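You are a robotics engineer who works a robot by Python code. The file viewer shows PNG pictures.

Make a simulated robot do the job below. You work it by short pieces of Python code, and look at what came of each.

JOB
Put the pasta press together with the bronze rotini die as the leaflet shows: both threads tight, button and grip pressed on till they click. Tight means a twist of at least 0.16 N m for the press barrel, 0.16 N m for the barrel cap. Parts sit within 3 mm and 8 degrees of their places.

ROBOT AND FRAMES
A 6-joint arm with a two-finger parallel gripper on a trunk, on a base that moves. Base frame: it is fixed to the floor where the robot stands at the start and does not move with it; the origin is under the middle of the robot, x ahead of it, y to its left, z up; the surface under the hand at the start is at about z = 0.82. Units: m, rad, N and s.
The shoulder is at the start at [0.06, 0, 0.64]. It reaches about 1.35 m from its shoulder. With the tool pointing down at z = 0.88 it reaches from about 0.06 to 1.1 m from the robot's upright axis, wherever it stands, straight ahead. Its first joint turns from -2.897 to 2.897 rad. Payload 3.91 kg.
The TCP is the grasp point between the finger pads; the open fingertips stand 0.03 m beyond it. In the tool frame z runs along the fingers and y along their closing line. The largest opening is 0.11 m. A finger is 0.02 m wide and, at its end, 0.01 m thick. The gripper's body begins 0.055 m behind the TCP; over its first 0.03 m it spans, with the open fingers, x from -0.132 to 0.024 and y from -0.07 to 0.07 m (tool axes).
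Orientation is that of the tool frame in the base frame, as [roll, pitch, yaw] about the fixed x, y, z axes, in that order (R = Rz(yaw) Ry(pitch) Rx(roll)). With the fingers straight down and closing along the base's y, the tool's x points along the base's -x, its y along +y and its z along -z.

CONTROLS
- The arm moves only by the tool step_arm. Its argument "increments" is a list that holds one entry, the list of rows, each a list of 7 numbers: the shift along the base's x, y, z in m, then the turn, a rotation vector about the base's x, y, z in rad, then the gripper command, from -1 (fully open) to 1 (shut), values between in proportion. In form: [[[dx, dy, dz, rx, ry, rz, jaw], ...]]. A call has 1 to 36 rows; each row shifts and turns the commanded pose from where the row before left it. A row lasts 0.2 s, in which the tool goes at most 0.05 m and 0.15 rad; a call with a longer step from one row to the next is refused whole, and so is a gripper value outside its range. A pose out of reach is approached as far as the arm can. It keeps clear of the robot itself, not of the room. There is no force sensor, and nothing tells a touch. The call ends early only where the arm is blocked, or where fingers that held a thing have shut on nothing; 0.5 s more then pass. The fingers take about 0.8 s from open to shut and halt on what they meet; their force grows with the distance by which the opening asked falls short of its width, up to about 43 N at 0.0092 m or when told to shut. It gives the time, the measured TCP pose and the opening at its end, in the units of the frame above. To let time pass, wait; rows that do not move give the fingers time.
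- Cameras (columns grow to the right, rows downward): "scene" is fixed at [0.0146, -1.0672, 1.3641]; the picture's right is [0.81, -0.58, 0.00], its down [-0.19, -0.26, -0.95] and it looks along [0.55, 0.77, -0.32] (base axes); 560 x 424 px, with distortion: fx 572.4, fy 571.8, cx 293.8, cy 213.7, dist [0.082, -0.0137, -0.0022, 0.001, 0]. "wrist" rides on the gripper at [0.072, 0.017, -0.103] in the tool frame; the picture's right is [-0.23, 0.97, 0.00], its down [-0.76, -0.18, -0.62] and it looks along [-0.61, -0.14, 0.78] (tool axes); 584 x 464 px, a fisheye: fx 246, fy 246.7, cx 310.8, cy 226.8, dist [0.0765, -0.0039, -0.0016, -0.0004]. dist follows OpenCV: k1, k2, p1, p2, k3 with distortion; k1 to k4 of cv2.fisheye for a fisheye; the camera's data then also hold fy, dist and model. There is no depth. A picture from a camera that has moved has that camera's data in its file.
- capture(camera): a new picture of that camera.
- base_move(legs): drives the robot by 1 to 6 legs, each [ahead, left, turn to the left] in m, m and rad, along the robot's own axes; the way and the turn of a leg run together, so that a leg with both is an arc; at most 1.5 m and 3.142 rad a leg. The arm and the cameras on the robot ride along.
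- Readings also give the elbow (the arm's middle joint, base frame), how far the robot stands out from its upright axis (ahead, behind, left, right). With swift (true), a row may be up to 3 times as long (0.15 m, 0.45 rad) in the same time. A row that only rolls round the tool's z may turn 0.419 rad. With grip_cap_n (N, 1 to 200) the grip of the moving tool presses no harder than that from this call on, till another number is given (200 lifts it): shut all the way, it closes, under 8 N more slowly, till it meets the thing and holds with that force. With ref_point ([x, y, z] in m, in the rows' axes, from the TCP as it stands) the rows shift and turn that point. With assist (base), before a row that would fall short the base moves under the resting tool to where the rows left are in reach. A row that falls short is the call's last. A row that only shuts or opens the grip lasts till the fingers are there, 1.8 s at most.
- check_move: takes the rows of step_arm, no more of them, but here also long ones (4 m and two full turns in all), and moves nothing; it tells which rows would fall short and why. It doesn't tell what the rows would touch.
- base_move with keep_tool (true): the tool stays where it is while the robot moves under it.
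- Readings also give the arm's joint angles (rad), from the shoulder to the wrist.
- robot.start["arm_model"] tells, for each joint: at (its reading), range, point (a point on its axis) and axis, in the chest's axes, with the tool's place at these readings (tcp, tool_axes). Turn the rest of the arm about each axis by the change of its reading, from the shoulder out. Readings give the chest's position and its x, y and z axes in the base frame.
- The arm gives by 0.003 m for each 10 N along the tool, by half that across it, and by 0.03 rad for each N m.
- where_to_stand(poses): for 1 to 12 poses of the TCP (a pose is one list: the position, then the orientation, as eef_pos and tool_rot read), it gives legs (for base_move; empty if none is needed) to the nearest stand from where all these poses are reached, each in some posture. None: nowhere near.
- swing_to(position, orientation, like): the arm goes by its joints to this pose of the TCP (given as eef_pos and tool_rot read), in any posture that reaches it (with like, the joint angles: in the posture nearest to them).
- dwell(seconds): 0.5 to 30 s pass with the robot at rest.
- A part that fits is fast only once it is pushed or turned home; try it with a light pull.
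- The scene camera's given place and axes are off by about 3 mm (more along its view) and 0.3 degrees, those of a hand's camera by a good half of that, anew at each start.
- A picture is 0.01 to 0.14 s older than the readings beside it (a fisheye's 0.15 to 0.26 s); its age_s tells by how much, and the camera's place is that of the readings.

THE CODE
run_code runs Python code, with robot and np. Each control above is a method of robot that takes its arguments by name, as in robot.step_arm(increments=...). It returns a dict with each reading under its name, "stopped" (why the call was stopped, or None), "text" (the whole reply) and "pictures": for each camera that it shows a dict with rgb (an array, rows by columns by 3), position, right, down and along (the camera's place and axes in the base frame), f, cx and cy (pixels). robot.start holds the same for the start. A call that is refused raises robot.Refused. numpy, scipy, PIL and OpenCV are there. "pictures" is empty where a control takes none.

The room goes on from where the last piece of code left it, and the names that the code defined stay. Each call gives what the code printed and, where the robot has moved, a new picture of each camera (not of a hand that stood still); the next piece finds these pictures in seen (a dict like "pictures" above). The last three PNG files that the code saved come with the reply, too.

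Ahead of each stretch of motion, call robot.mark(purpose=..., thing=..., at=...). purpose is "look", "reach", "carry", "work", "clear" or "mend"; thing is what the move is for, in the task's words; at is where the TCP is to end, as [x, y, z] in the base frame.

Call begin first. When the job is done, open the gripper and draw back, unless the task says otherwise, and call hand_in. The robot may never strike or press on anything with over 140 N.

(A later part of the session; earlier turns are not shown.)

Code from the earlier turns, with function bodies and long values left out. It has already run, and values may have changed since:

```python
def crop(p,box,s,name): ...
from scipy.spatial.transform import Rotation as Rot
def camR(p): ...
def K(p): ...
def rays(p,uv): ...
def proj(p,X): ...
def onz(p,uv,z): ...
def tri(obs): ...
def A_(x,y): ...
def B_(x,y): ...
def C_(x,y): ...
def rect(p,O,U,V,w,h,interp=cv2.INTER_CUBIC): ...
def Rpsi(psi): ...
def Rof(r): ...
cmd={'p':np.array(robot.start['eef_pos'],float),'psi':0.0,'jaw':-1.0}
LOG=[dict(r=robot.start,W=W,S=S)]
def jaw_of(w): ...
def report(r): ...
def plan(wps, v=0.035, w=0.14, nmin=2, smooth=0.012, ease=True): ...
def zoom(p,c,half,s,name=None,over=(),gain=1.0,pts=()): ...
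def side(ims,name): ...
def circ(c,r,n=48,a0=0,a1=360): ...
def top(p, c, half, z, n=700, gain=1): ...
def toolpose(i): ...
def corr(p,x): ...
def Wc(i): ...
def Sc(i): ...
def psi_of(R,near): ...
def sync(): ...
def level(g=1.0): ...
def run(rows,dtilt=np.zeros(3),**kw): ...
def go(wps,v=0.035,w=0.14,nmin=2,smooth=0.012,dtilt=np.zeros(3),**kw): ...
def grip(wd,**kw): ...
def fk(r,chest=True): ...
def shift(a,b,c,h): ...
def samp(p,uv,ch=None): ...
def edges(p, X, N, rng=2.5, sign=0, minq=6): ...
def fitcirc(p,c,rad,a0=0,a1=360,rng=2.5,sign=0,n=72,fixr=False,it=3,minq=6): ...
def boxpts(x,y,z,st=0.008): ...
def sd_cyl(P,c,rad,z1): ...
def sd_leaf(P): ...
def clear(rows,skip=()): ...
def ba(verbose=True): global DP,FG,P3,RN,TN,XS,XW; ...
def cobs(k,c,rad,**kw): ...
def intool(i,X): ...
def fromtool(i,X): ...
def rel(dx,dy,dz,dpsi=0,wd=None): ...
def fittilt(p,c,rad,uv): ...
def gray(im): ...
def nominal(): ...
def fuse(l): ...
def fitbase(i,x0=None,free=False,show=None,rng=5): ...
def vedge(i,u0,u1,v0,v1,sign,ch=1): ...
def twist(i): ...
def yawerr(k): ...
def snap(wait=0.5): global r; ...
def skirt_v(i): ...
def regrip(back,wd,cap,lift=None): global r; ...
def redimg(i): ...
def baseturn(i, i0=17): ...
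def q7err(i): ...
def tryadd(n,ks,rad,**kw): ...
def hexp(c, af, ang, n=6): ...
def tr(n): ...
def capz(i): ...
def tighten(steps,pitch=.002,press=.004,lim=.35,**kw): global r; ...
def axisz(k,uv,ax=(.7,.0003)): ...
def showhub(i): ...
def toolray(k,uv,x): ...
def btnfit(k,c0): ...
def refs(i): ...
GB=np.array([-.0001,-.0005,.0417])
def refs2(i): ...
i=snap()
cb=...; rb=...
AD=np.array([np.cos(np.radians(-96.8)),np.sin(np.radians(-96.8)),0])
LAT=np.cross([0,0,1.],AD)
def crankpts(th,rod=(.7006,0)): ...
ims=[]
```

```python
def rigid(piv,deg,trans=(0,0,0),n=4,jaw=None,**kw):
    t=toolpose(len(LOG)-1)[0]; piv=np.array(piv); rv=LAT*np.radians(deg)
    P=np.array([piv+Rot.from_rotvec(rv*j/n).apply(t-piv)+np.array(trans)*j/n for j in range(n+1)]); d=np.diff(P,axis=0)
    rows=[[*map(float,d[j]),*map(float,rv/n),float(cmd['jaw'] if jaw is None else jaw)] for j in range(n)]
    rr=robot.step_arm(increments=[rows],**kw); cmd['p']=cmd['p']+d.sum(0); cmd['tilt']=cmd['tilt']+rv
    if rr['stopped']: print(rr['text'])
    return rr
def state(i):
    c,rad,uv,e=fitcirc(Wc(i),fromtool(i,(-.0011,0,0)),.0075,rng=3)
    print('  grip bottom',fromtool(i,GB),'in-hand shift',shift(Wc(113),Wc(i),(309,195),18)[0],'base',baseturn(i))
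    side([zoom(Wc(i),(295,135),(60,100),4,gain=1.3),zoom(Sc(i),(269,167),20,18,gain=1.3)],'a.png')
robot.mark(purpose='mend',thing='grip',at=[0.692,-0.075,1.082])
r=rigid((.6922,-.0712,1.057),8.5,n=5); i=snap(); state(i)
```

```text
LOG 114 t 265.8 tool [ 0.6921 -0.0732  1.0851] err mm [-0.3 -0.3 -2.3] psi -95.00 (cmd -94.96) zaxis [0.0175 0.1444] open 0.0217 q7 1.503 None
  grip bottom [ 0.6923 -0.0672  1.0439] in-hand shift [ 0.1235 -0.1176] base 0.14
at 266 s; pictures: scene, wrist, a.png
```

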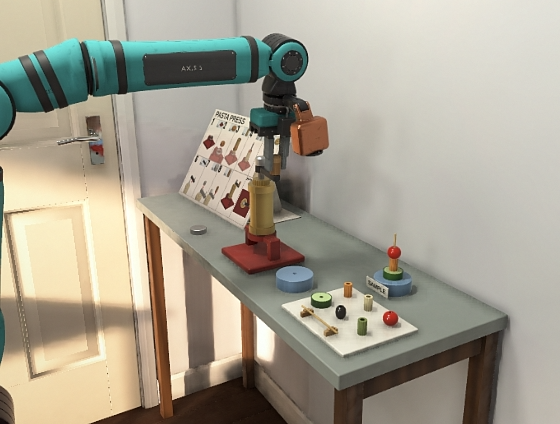

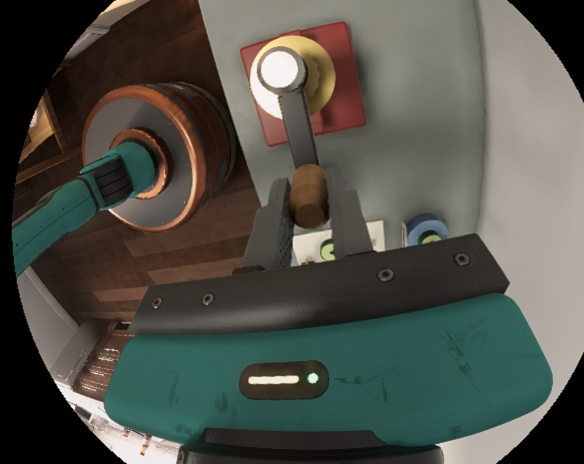

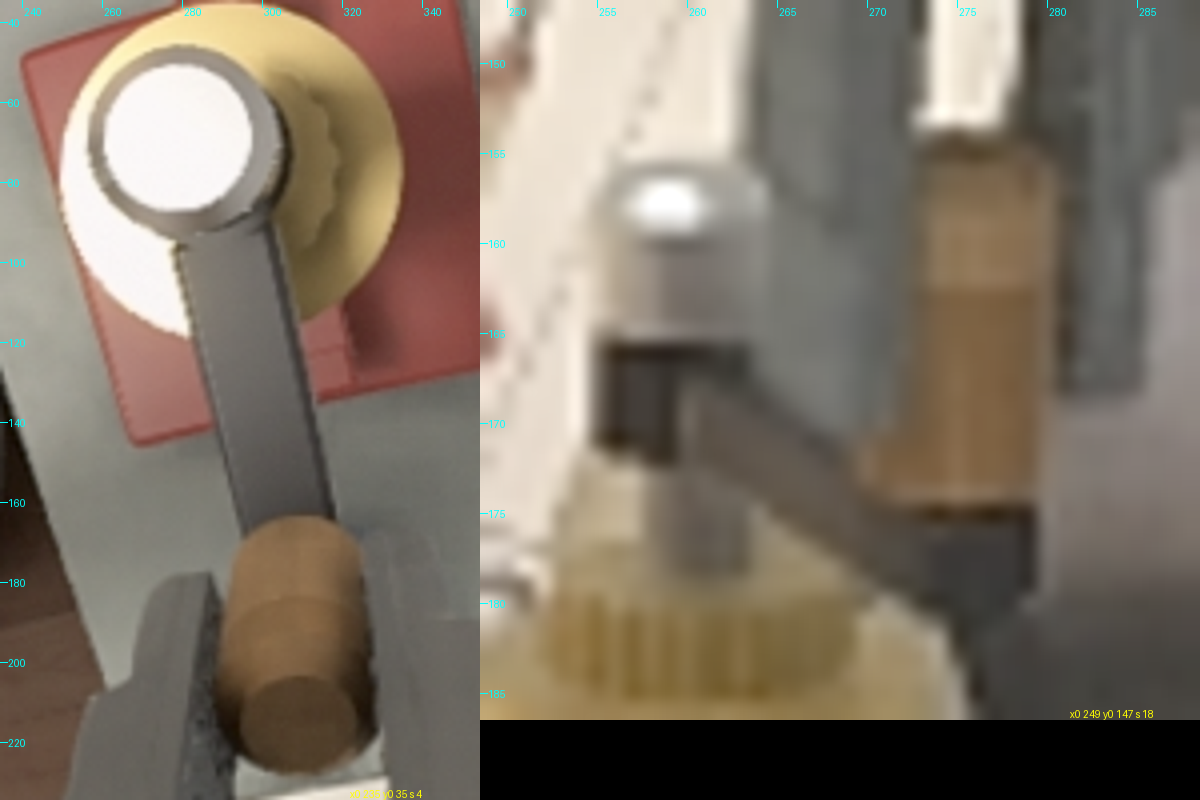

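```python
robot.mark(purpose='work',thing='grip',at=[0.692,-0.074,1.080])
r=rigid((.6922,-.0712,1.057),0,trans=(0,0,-.011),n=4); i=snap(); state(i)
```

```text
LOG 115 t 267.5 tool [ 0.6917 -0.0736  1.0798] err mm [-0.7 -0.8  3.4] psi -94.96 (cmd -94.96) zaxis [0.0194 0.15  ] open 0.0217 q7 1.496 None
  grip bottom [ 0.692  -0.0674  1.0385] in-hand shift [0.0814 0.4706] base 0.17
at 268 s; pictures: scene, wrist, a.png
```

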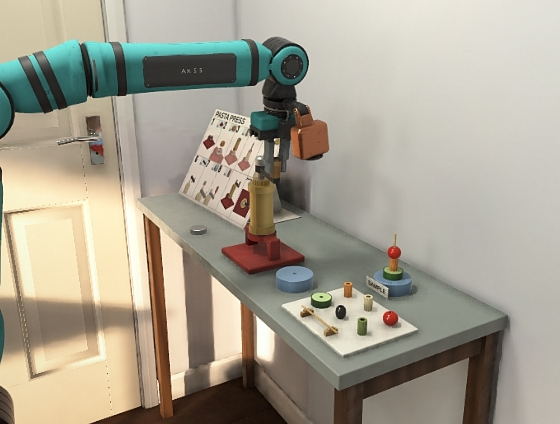

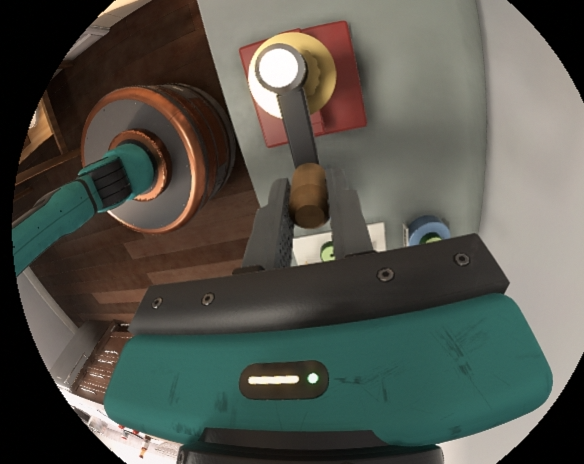

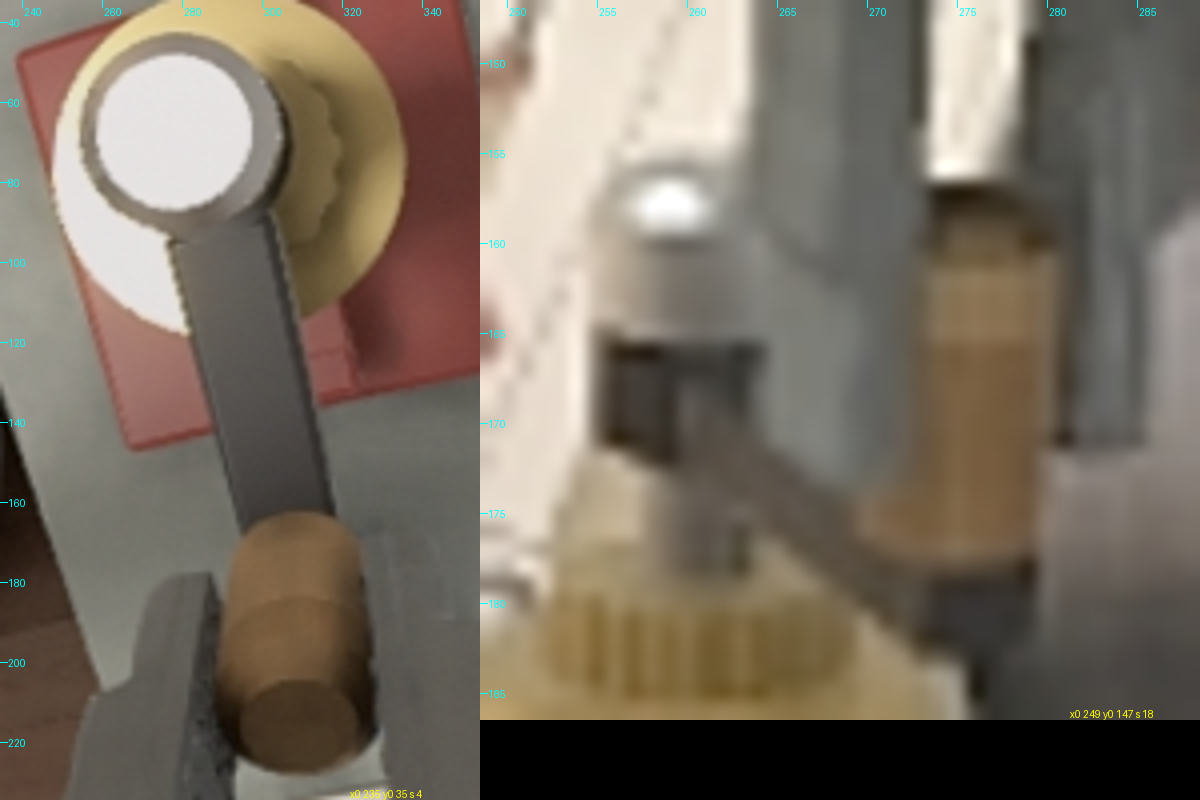

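```python
r=rigid((.700,-.006,1.0355),-8.5,trans=(0,-.0012,.005),n=6); i=snap(); state(i)
side([zoom(Sc(k),(268,167),18,14,gain=1.3) for k in (111,115,i)],'b.png')
print('button bottom v',[vedge(k,257,260,163,169,-1) for k in (103,104,107,110,111,112,113,114,115,i)])
```

```text
LOG 116 t 269.6 tool [ 0.6926 -0.067   1.0897] err mm [-0.6 -0.3 -1.2] psi -95.04 (cmd -94.96) zaxis [-0.0011 -0.0024] open 0.0217 q7 1.553 None
  grip bottom [ 0.6921 -0.0672  1.048 ] in-hand shift [-0.0869  0.424 ] base 0.09
button bottom v [166.46, 166.48, 166.42, 166.4, 166.42, 165.5, 165.5, 165.48, 165.5, 165.5]
at 270 s; pictures: scene, wrist, a.png, b.png
```

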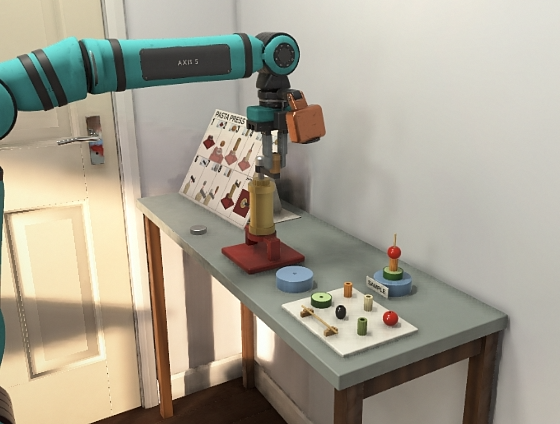

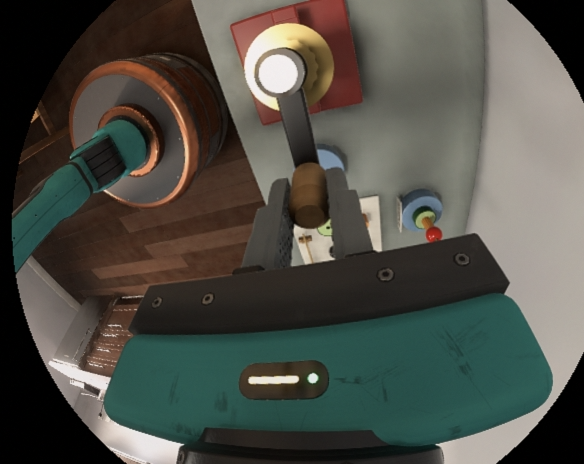

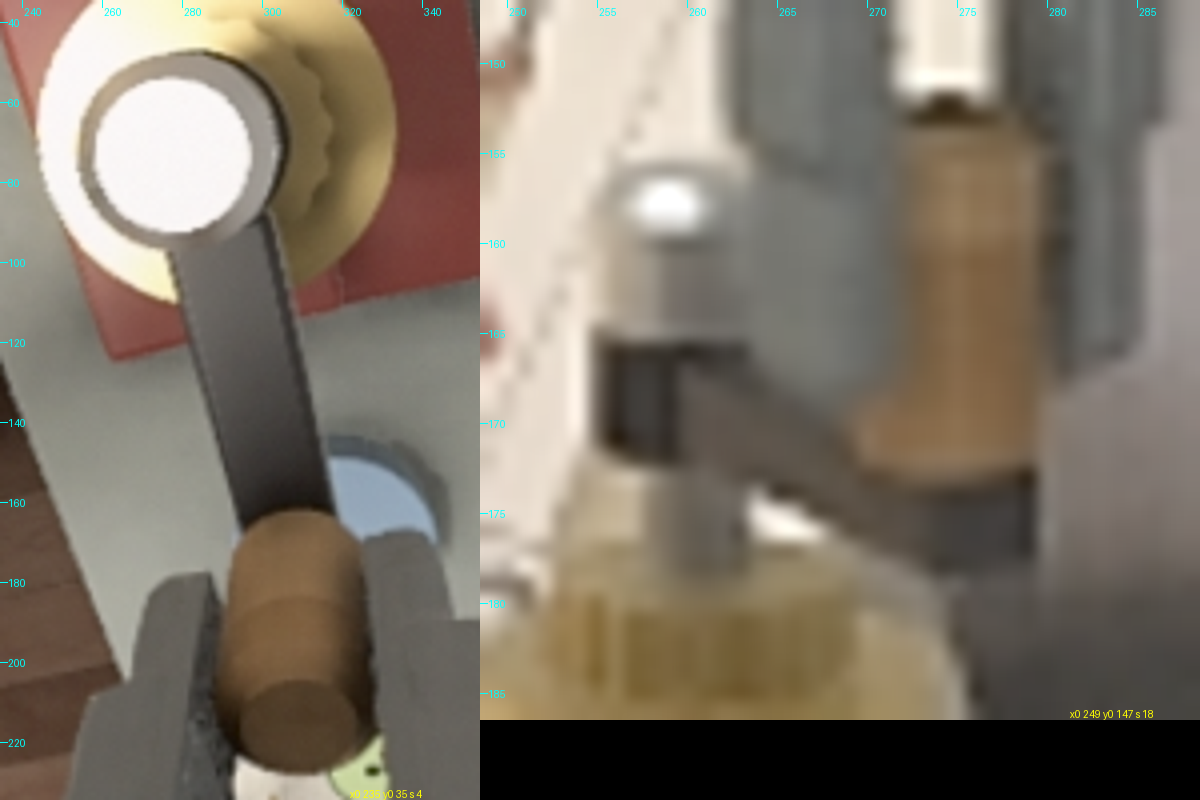

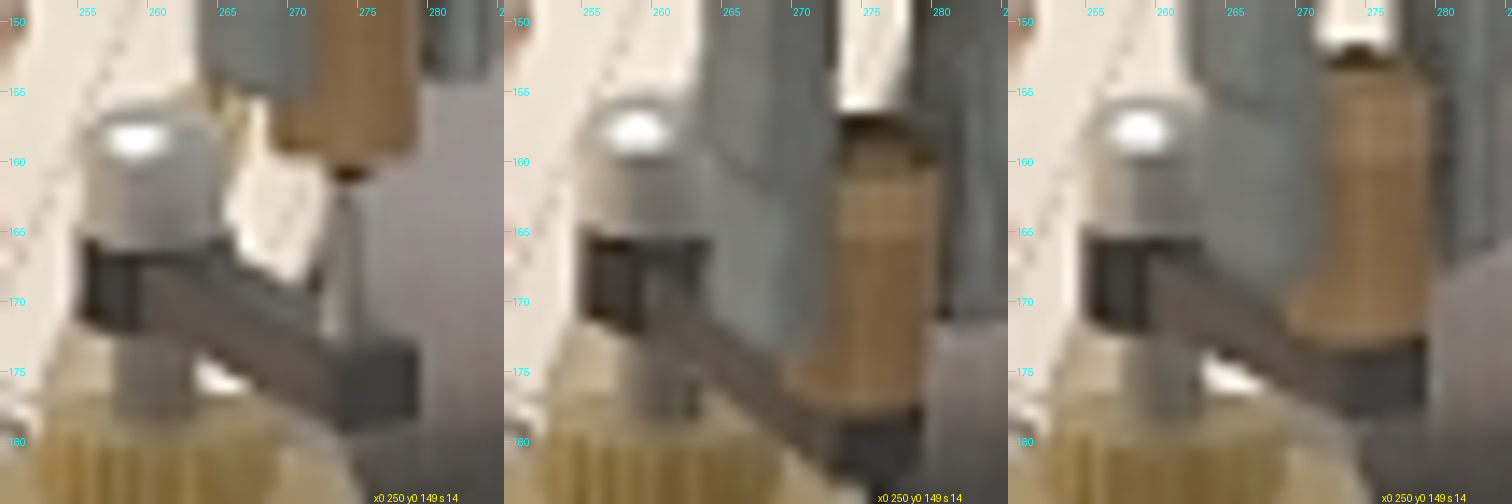

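```python
cmd['tilt']=np.zeros(3)
robot.mark(purpose='clear',thing='grip',at=[0.695,-0.045,1.088])
r=run([[0,0,-.0007,0,0,0,jaw_of(.02)],[0,0,0,0,0,0,jaw_of(.034)],[0,0,0,0,0,0,jaw_of(.046)]]); i=snap(0)
assert r['opening']>.04
sync()
robot.mark(purpose='mend',thing='button',at=[0.700,0.0,1.082])
r=go([(0.7002,0.0,1.0838,-95,.042)],v=.02); i=snap()
u,cb=btnfit(i,(.7003,0,1.0672)); print(cb)
print('button bottom v',vedge(i,259,263,163,169,-1))
side([zoom(Wc(i),(310,200),75,6,gain=1.3,pts=u),zoom(Sc(i),(268,165),22,16,gain=1.3)],'a.png')
```

```text
LOG 117 t 270.8 tool [ 0.6939 -0.0667  1.0886] err mm [ 0.7  0.1 -1.7] psi -95.06 (cmd -94.96) zaxis [-0.0033 -0.0041] open 0.046 q7 1.555 None
LOG 118 t 272.8 tool [0.7    0.0006 1.0837] err mm [-0.2  0.6 -0.1] psi -95.07 (cmd -95.00) zaxis [-0.0035 -0.0034] open 0.043 q7 1.662 None
118 mid [0.001  0.0001 0.0165] 0.01178 near [ 0.0008 -0.      0.0165] bottom [0.0008 0.     0.0325] top [0.0008 0.     0.0135] 0.00893 [0.08 0.07 0.07 0.1 ]
[0.7    0.0012 1.0512]
button bottom v 165.5
at 273 s; pictures: scene, wrist, a.png
```

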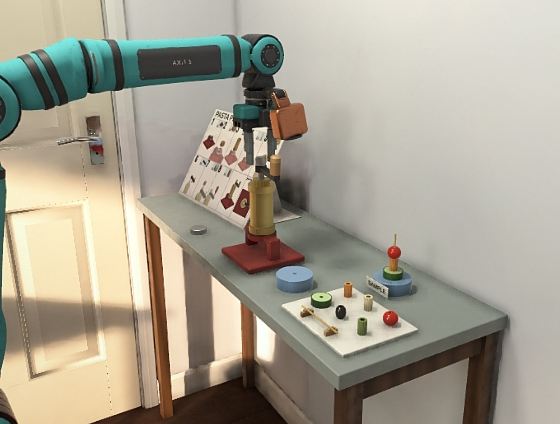

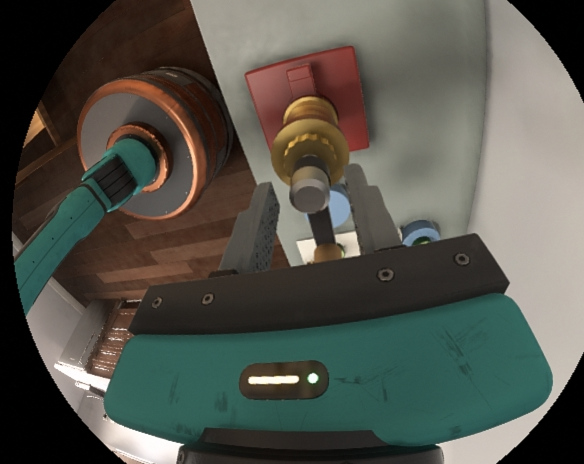

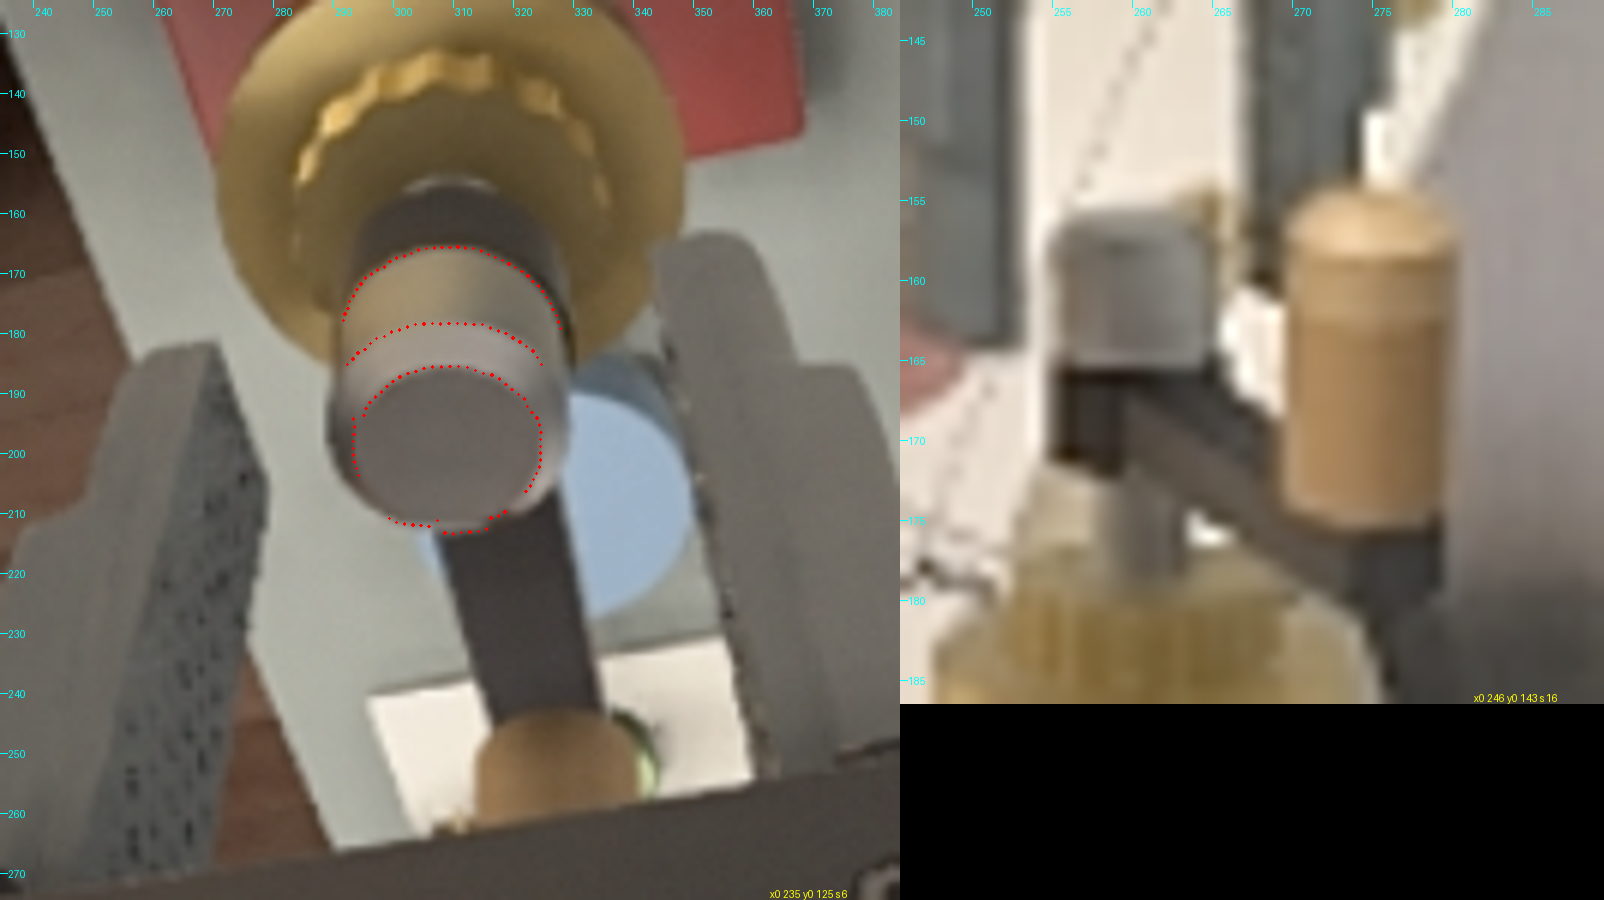

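```python
sync()
r=grip(0); i0=snap(0)
r=go([rel(0,0,-.011)],v=.003); ip=snap(); btnfit(ip,fromtool(ip,(0,0,.0172)))
zc=toolpose(ip)[0][2]
r=go([(cmd['p'][0],cmd['p'][1],zc+.0045,np.degrees(cmd['psi']))],v=.005); i=snap(); btnfit(i,fromtool(i,(0,0,.0172)))
print('button bottom v',[vedge(k,259,263,162,169,-1) for k in (104,105,i0,ip,i)])
side([zoom(Sc(k),(267,164),18,14,gain=1.3) for k in (i0,ip,i)],'a.png')
side([zoom(Wc(k),(310,200),(40,65),6,gain=1.3) for k in (i0,ip,i)],'b.png')
```

```text
LOG 119 t 273.9 tool [0.7012 0.0001 1.0849] err mm [ 1.2 -0.4  1.1] psi -95.10 (cmd -95.07) zaxis [-0.0014  0.0023] open 0.0225 q7 1.658 None
LOG 120 t 275.8 tool [0.7001 0.0006 1.0835] err mm [ 0.1  0.  10.8] psi -95.02 (cmd -95.07) zaxis [ 0.0026 -0.    ] open 0.0225 q7 1.66 None
120 mid [0.0009 0.0001 0.0172] 0.01189 near [0.0008 0.0001 0.0172] bottom [0.0006 0.0001 0.0332] top [0.0006 0.0001 0.0142] 0.00901 [0.12 0.06 0.07 0.1 ]
LOG 121 t 277.7 tool [0.7006 0.0004 1.0883] err mm [ 0.6 -0.1  0.3] psi -95.01 (cmd -95.07) zaxis [-0.0015 -0.0006] open 0.0225 q7 1.66 None
121 mid [0.0009 0.0002 0.0172] 0.01191 near [0.0007 0.0001 0.0172] bottom [0.0006 0.0001 0.0332] top [0.0006 0.0001 0.0142] 0.00901 [0.13 0.06 0.06 0.08]
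button bottom v [166.4, 164.8, 165.48, 166.38, 163.78]
at 278 s; pictures: scene, wrist, a.png, b.png
```

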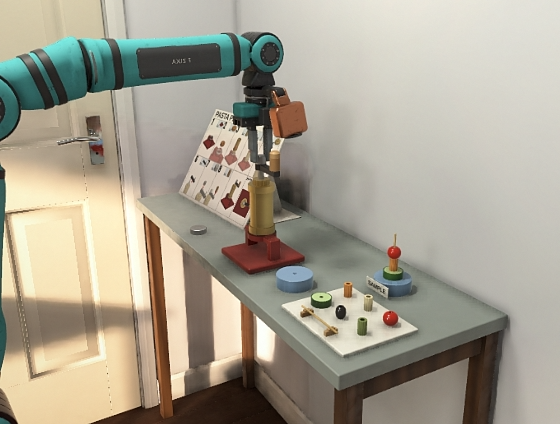

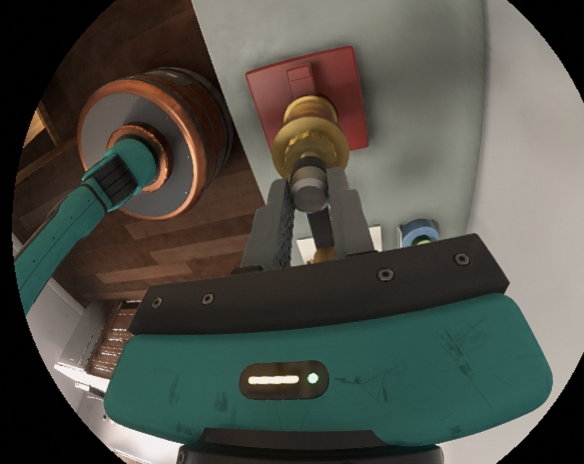

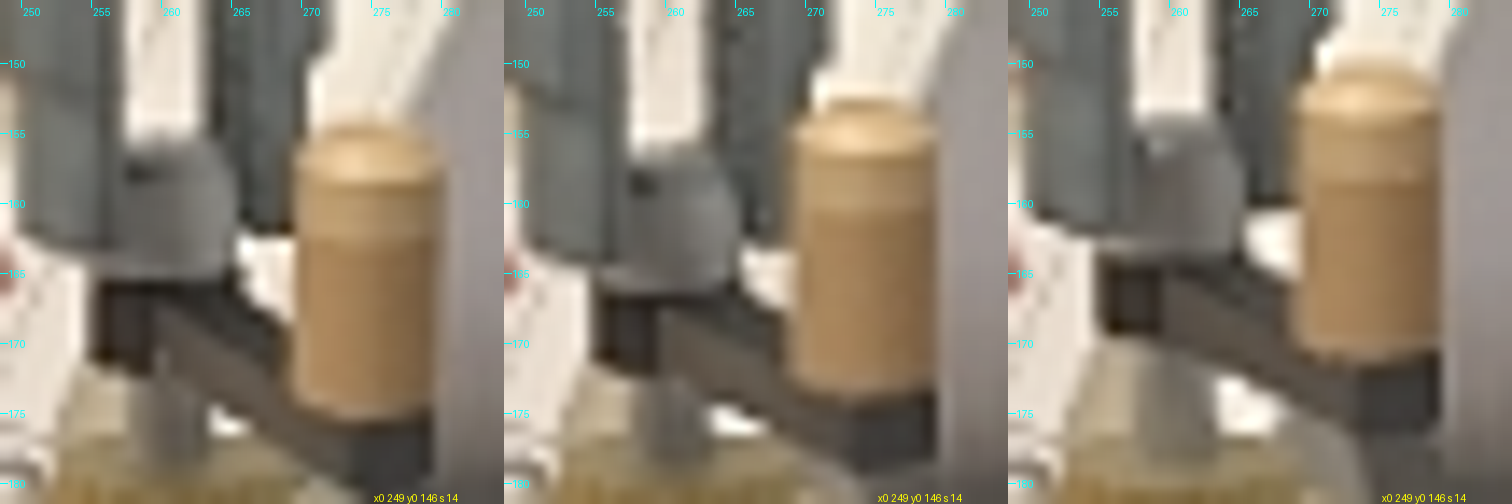

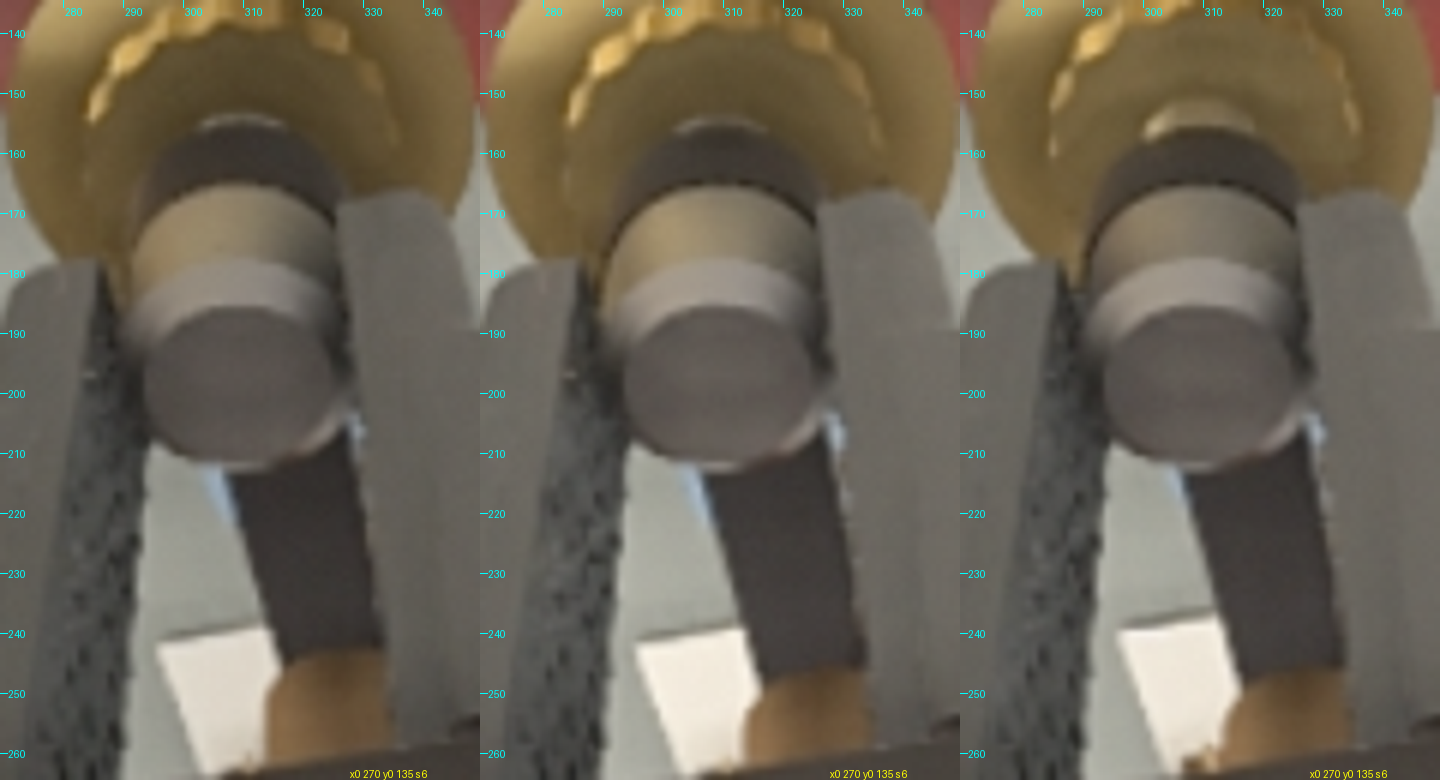

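```python
r=go([(cmd['p'][0],cmd['p'][1],1.0795,np.degrees(cmd['psi']))],v=.003)
robot.mark(purpose='clear',thing='button',at=[0.69,-0.03,1.19])
r=run([[0,0,.0015,0,0,0,jaw_of(.02)],[0,0,.001,0,0,0,jaw_of(.034)],[0,0,0.001,0,0,0,jaw_of(.05)]]); i=snap(0)
assert r['opening']>.04
sync()
rows=plan([(0.70,0.0,1.135,-95,.08),(0.69,-0.03,1.19,-95,.11)],v=.03)
if clear(rows)>.004:
    r=run(rows); i=snap(2.0)
print('button bottom v',[vedge(k,259,263,162,169,-1) for k in (104,107,120,i)],'arm end',[vedge(k,271,273,176,184,1) for k in (96,107,120,i)],'skirt',vedge(i,257,265,229,238,-1),'base',baseturn(i))
fitbase(i)
b,rr,uv,e=fitcirc(Wc(i),(.7005,0,1.0652),.012,rng=3); g,rg,uv2,e=fitcirc(Wc(i),(.6925,-.068,1.085),.0115,rng=4); cp,rc_,_,_=fitcirc(Wc(i),(.7,0,1.0067),.031,rng=3)
print(b,rr,g,rg,cp,'crank dir',np.degrees(np.arctan2(*(g-b)[1::-1])))
side([zoom(Sc(i),(265,210),(45,65),8,gain=1.2),zoom(Wc(i),(305,130),(65,75),6,gain=1.2)],'a.png')
side([zoom(Sc(0),(310,270),(160,100),2),zoom(Sc(i),(310,270),(160,100),2)],'b.png')
for n,c in [('steel die',(198,229)),('blue',(294,278)),('sample',(393,270)),('tray',(345,315)),('leaflet',(205,175))]: print(n,shift(Sc(0),Sc(i),c,12))
side([zoom(Sc(k),(268,167),18,14,gain=1.3) for k in (107,120,i)],'c.png')
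```

```text
LOG 122 t 279.6 tool [0.7004 0.0012 1.0838] err mm [0.4 0.6 0.8] psi -94.99 (cmd -95.07) zaxis [-0.0042 -0.0009] open 0.0496 q7 1.66 None
6 rows; clearances {'rod': (0.015, 'fing', 0), 'crank': (0.034, 'fing', 0)}
LOG 123 t 283.2 tool [ 0.6899 -0.0296  1.189 ] err mm [-0.1  0.4 -1. ] psi -95.03 (cmd -95.00) zaxis [-0.0061 -0.0037] open 0.1096 q7 1.611 None
button bottom v [166.4, 166.4, 166.38, 166.4] arm end [177.62, 178.64, 178.6, 178.56] skirt 234.52 base 0.01
base 123 [ 0.6977 -0.0005] yaw -4.81 half 0.0750 [37 40 40 24] e 0.18
[0.6998 0.0028 1.0652] 0.011649887584110822 [ 0.6922 -0.0682  1.085 ] 0.011447386780773706 [0.6991 0.0003 1.0067] crank dir -96.11356429503505
steel die (array([0.0502, 0.1559], dtype=float32), 0.509)
blue (array([-0.7839,  0.5881], dtype=float32), 0.958)
sample (array([0.2815, 0.0102], dtype=float32), 0.932)
tray (array([-0.0077,  0.1652], dtype=float32), 0.989)
leaflet (array([-0.0403,  0.0049], dtype=float32), 0.996)
at 283 s; pictures: scene, wrist, a.png, b.png, c.png
```

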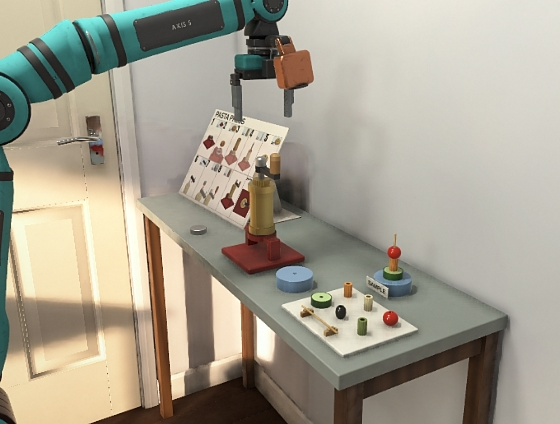

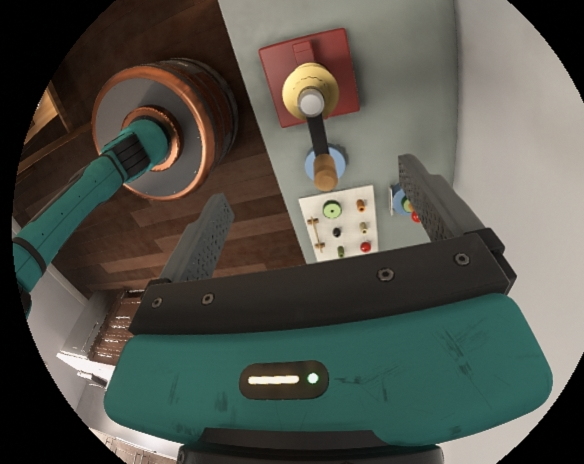

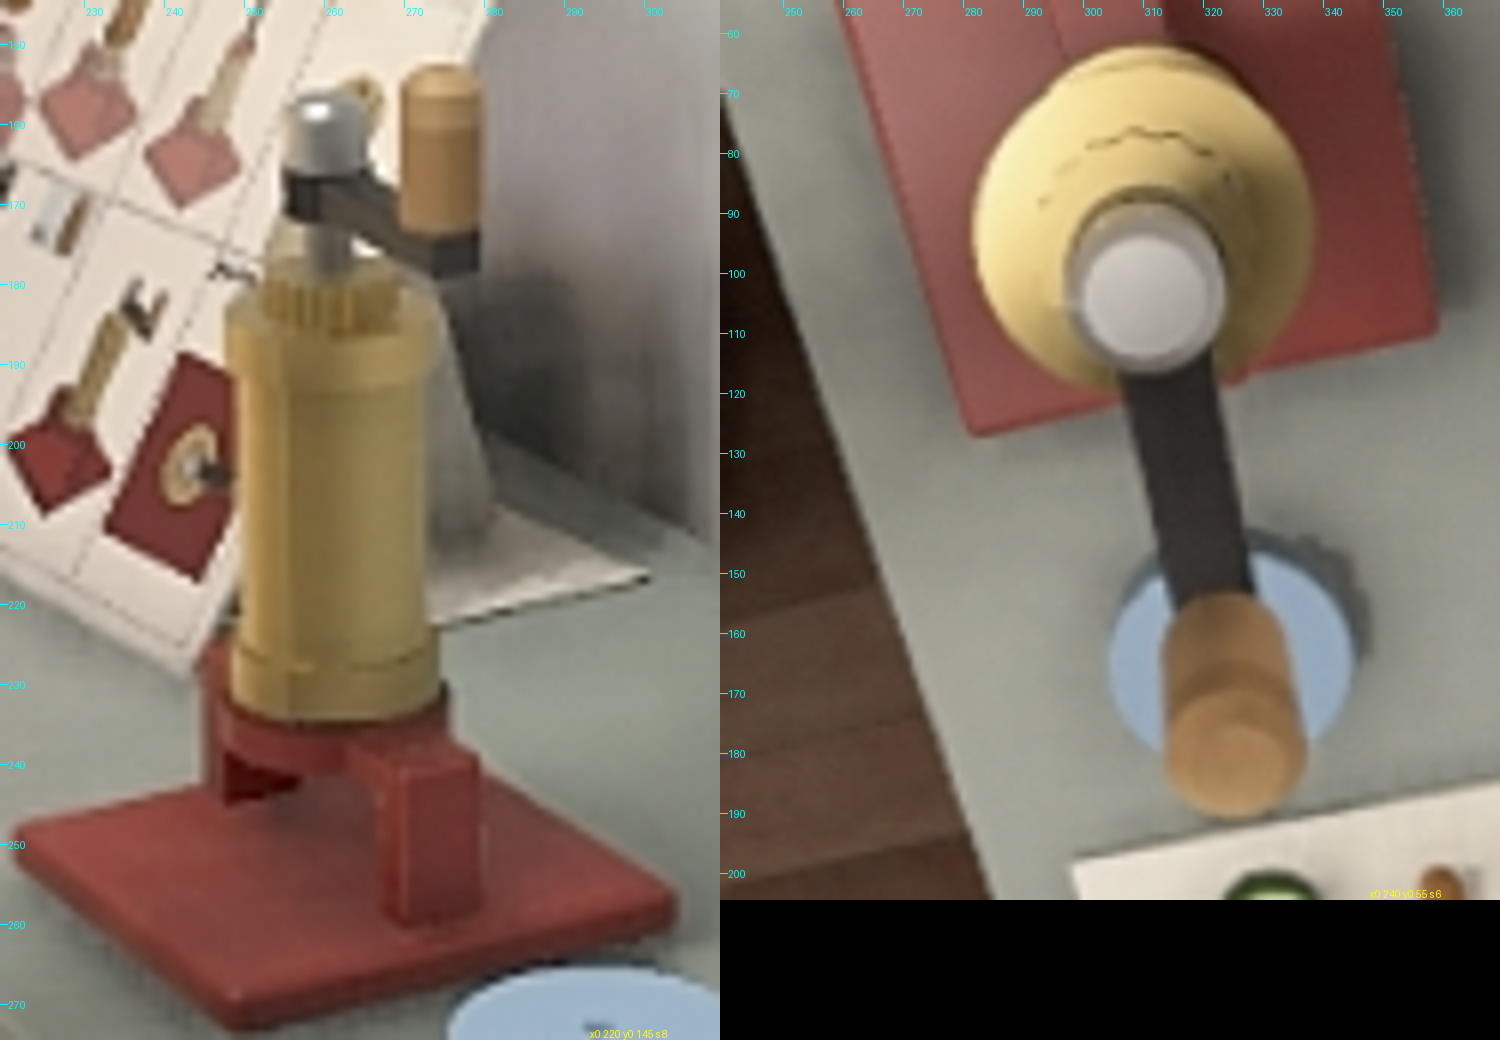

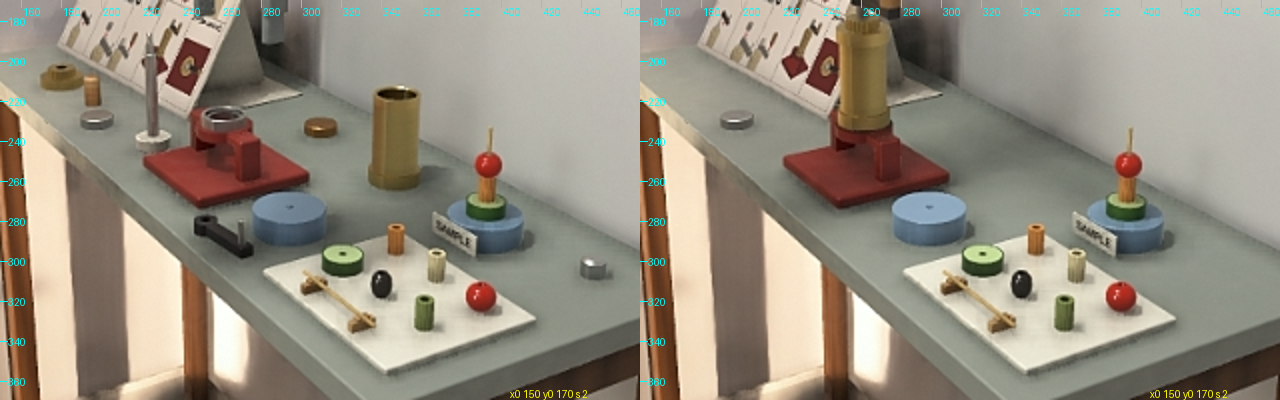

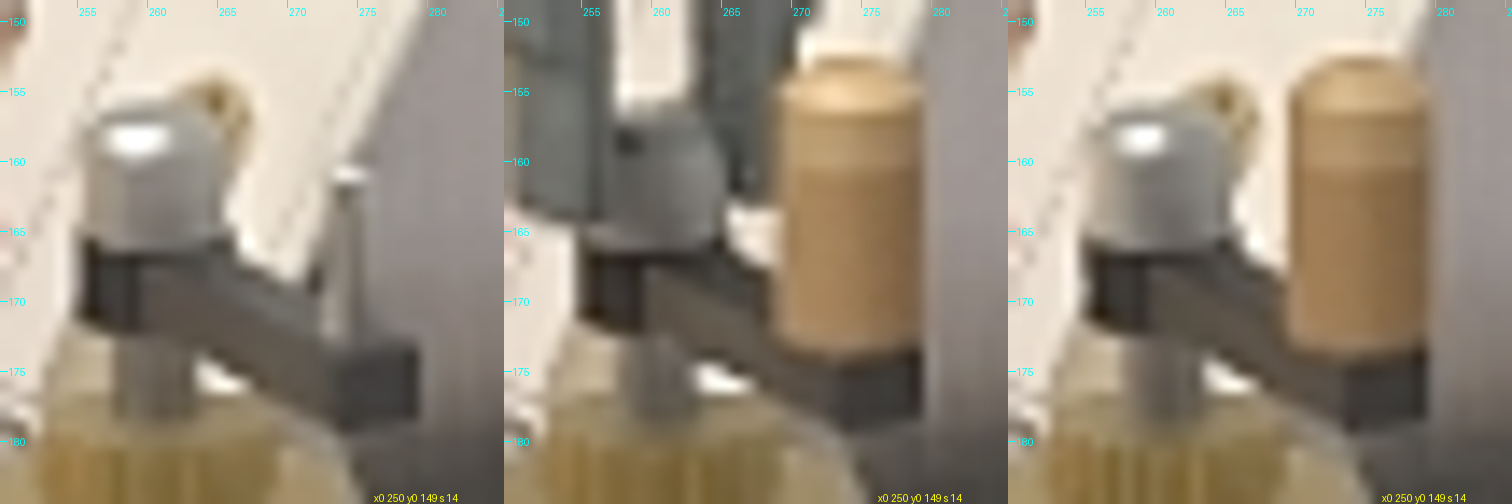

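Request:
hand_in()

```text
Handed in.
```

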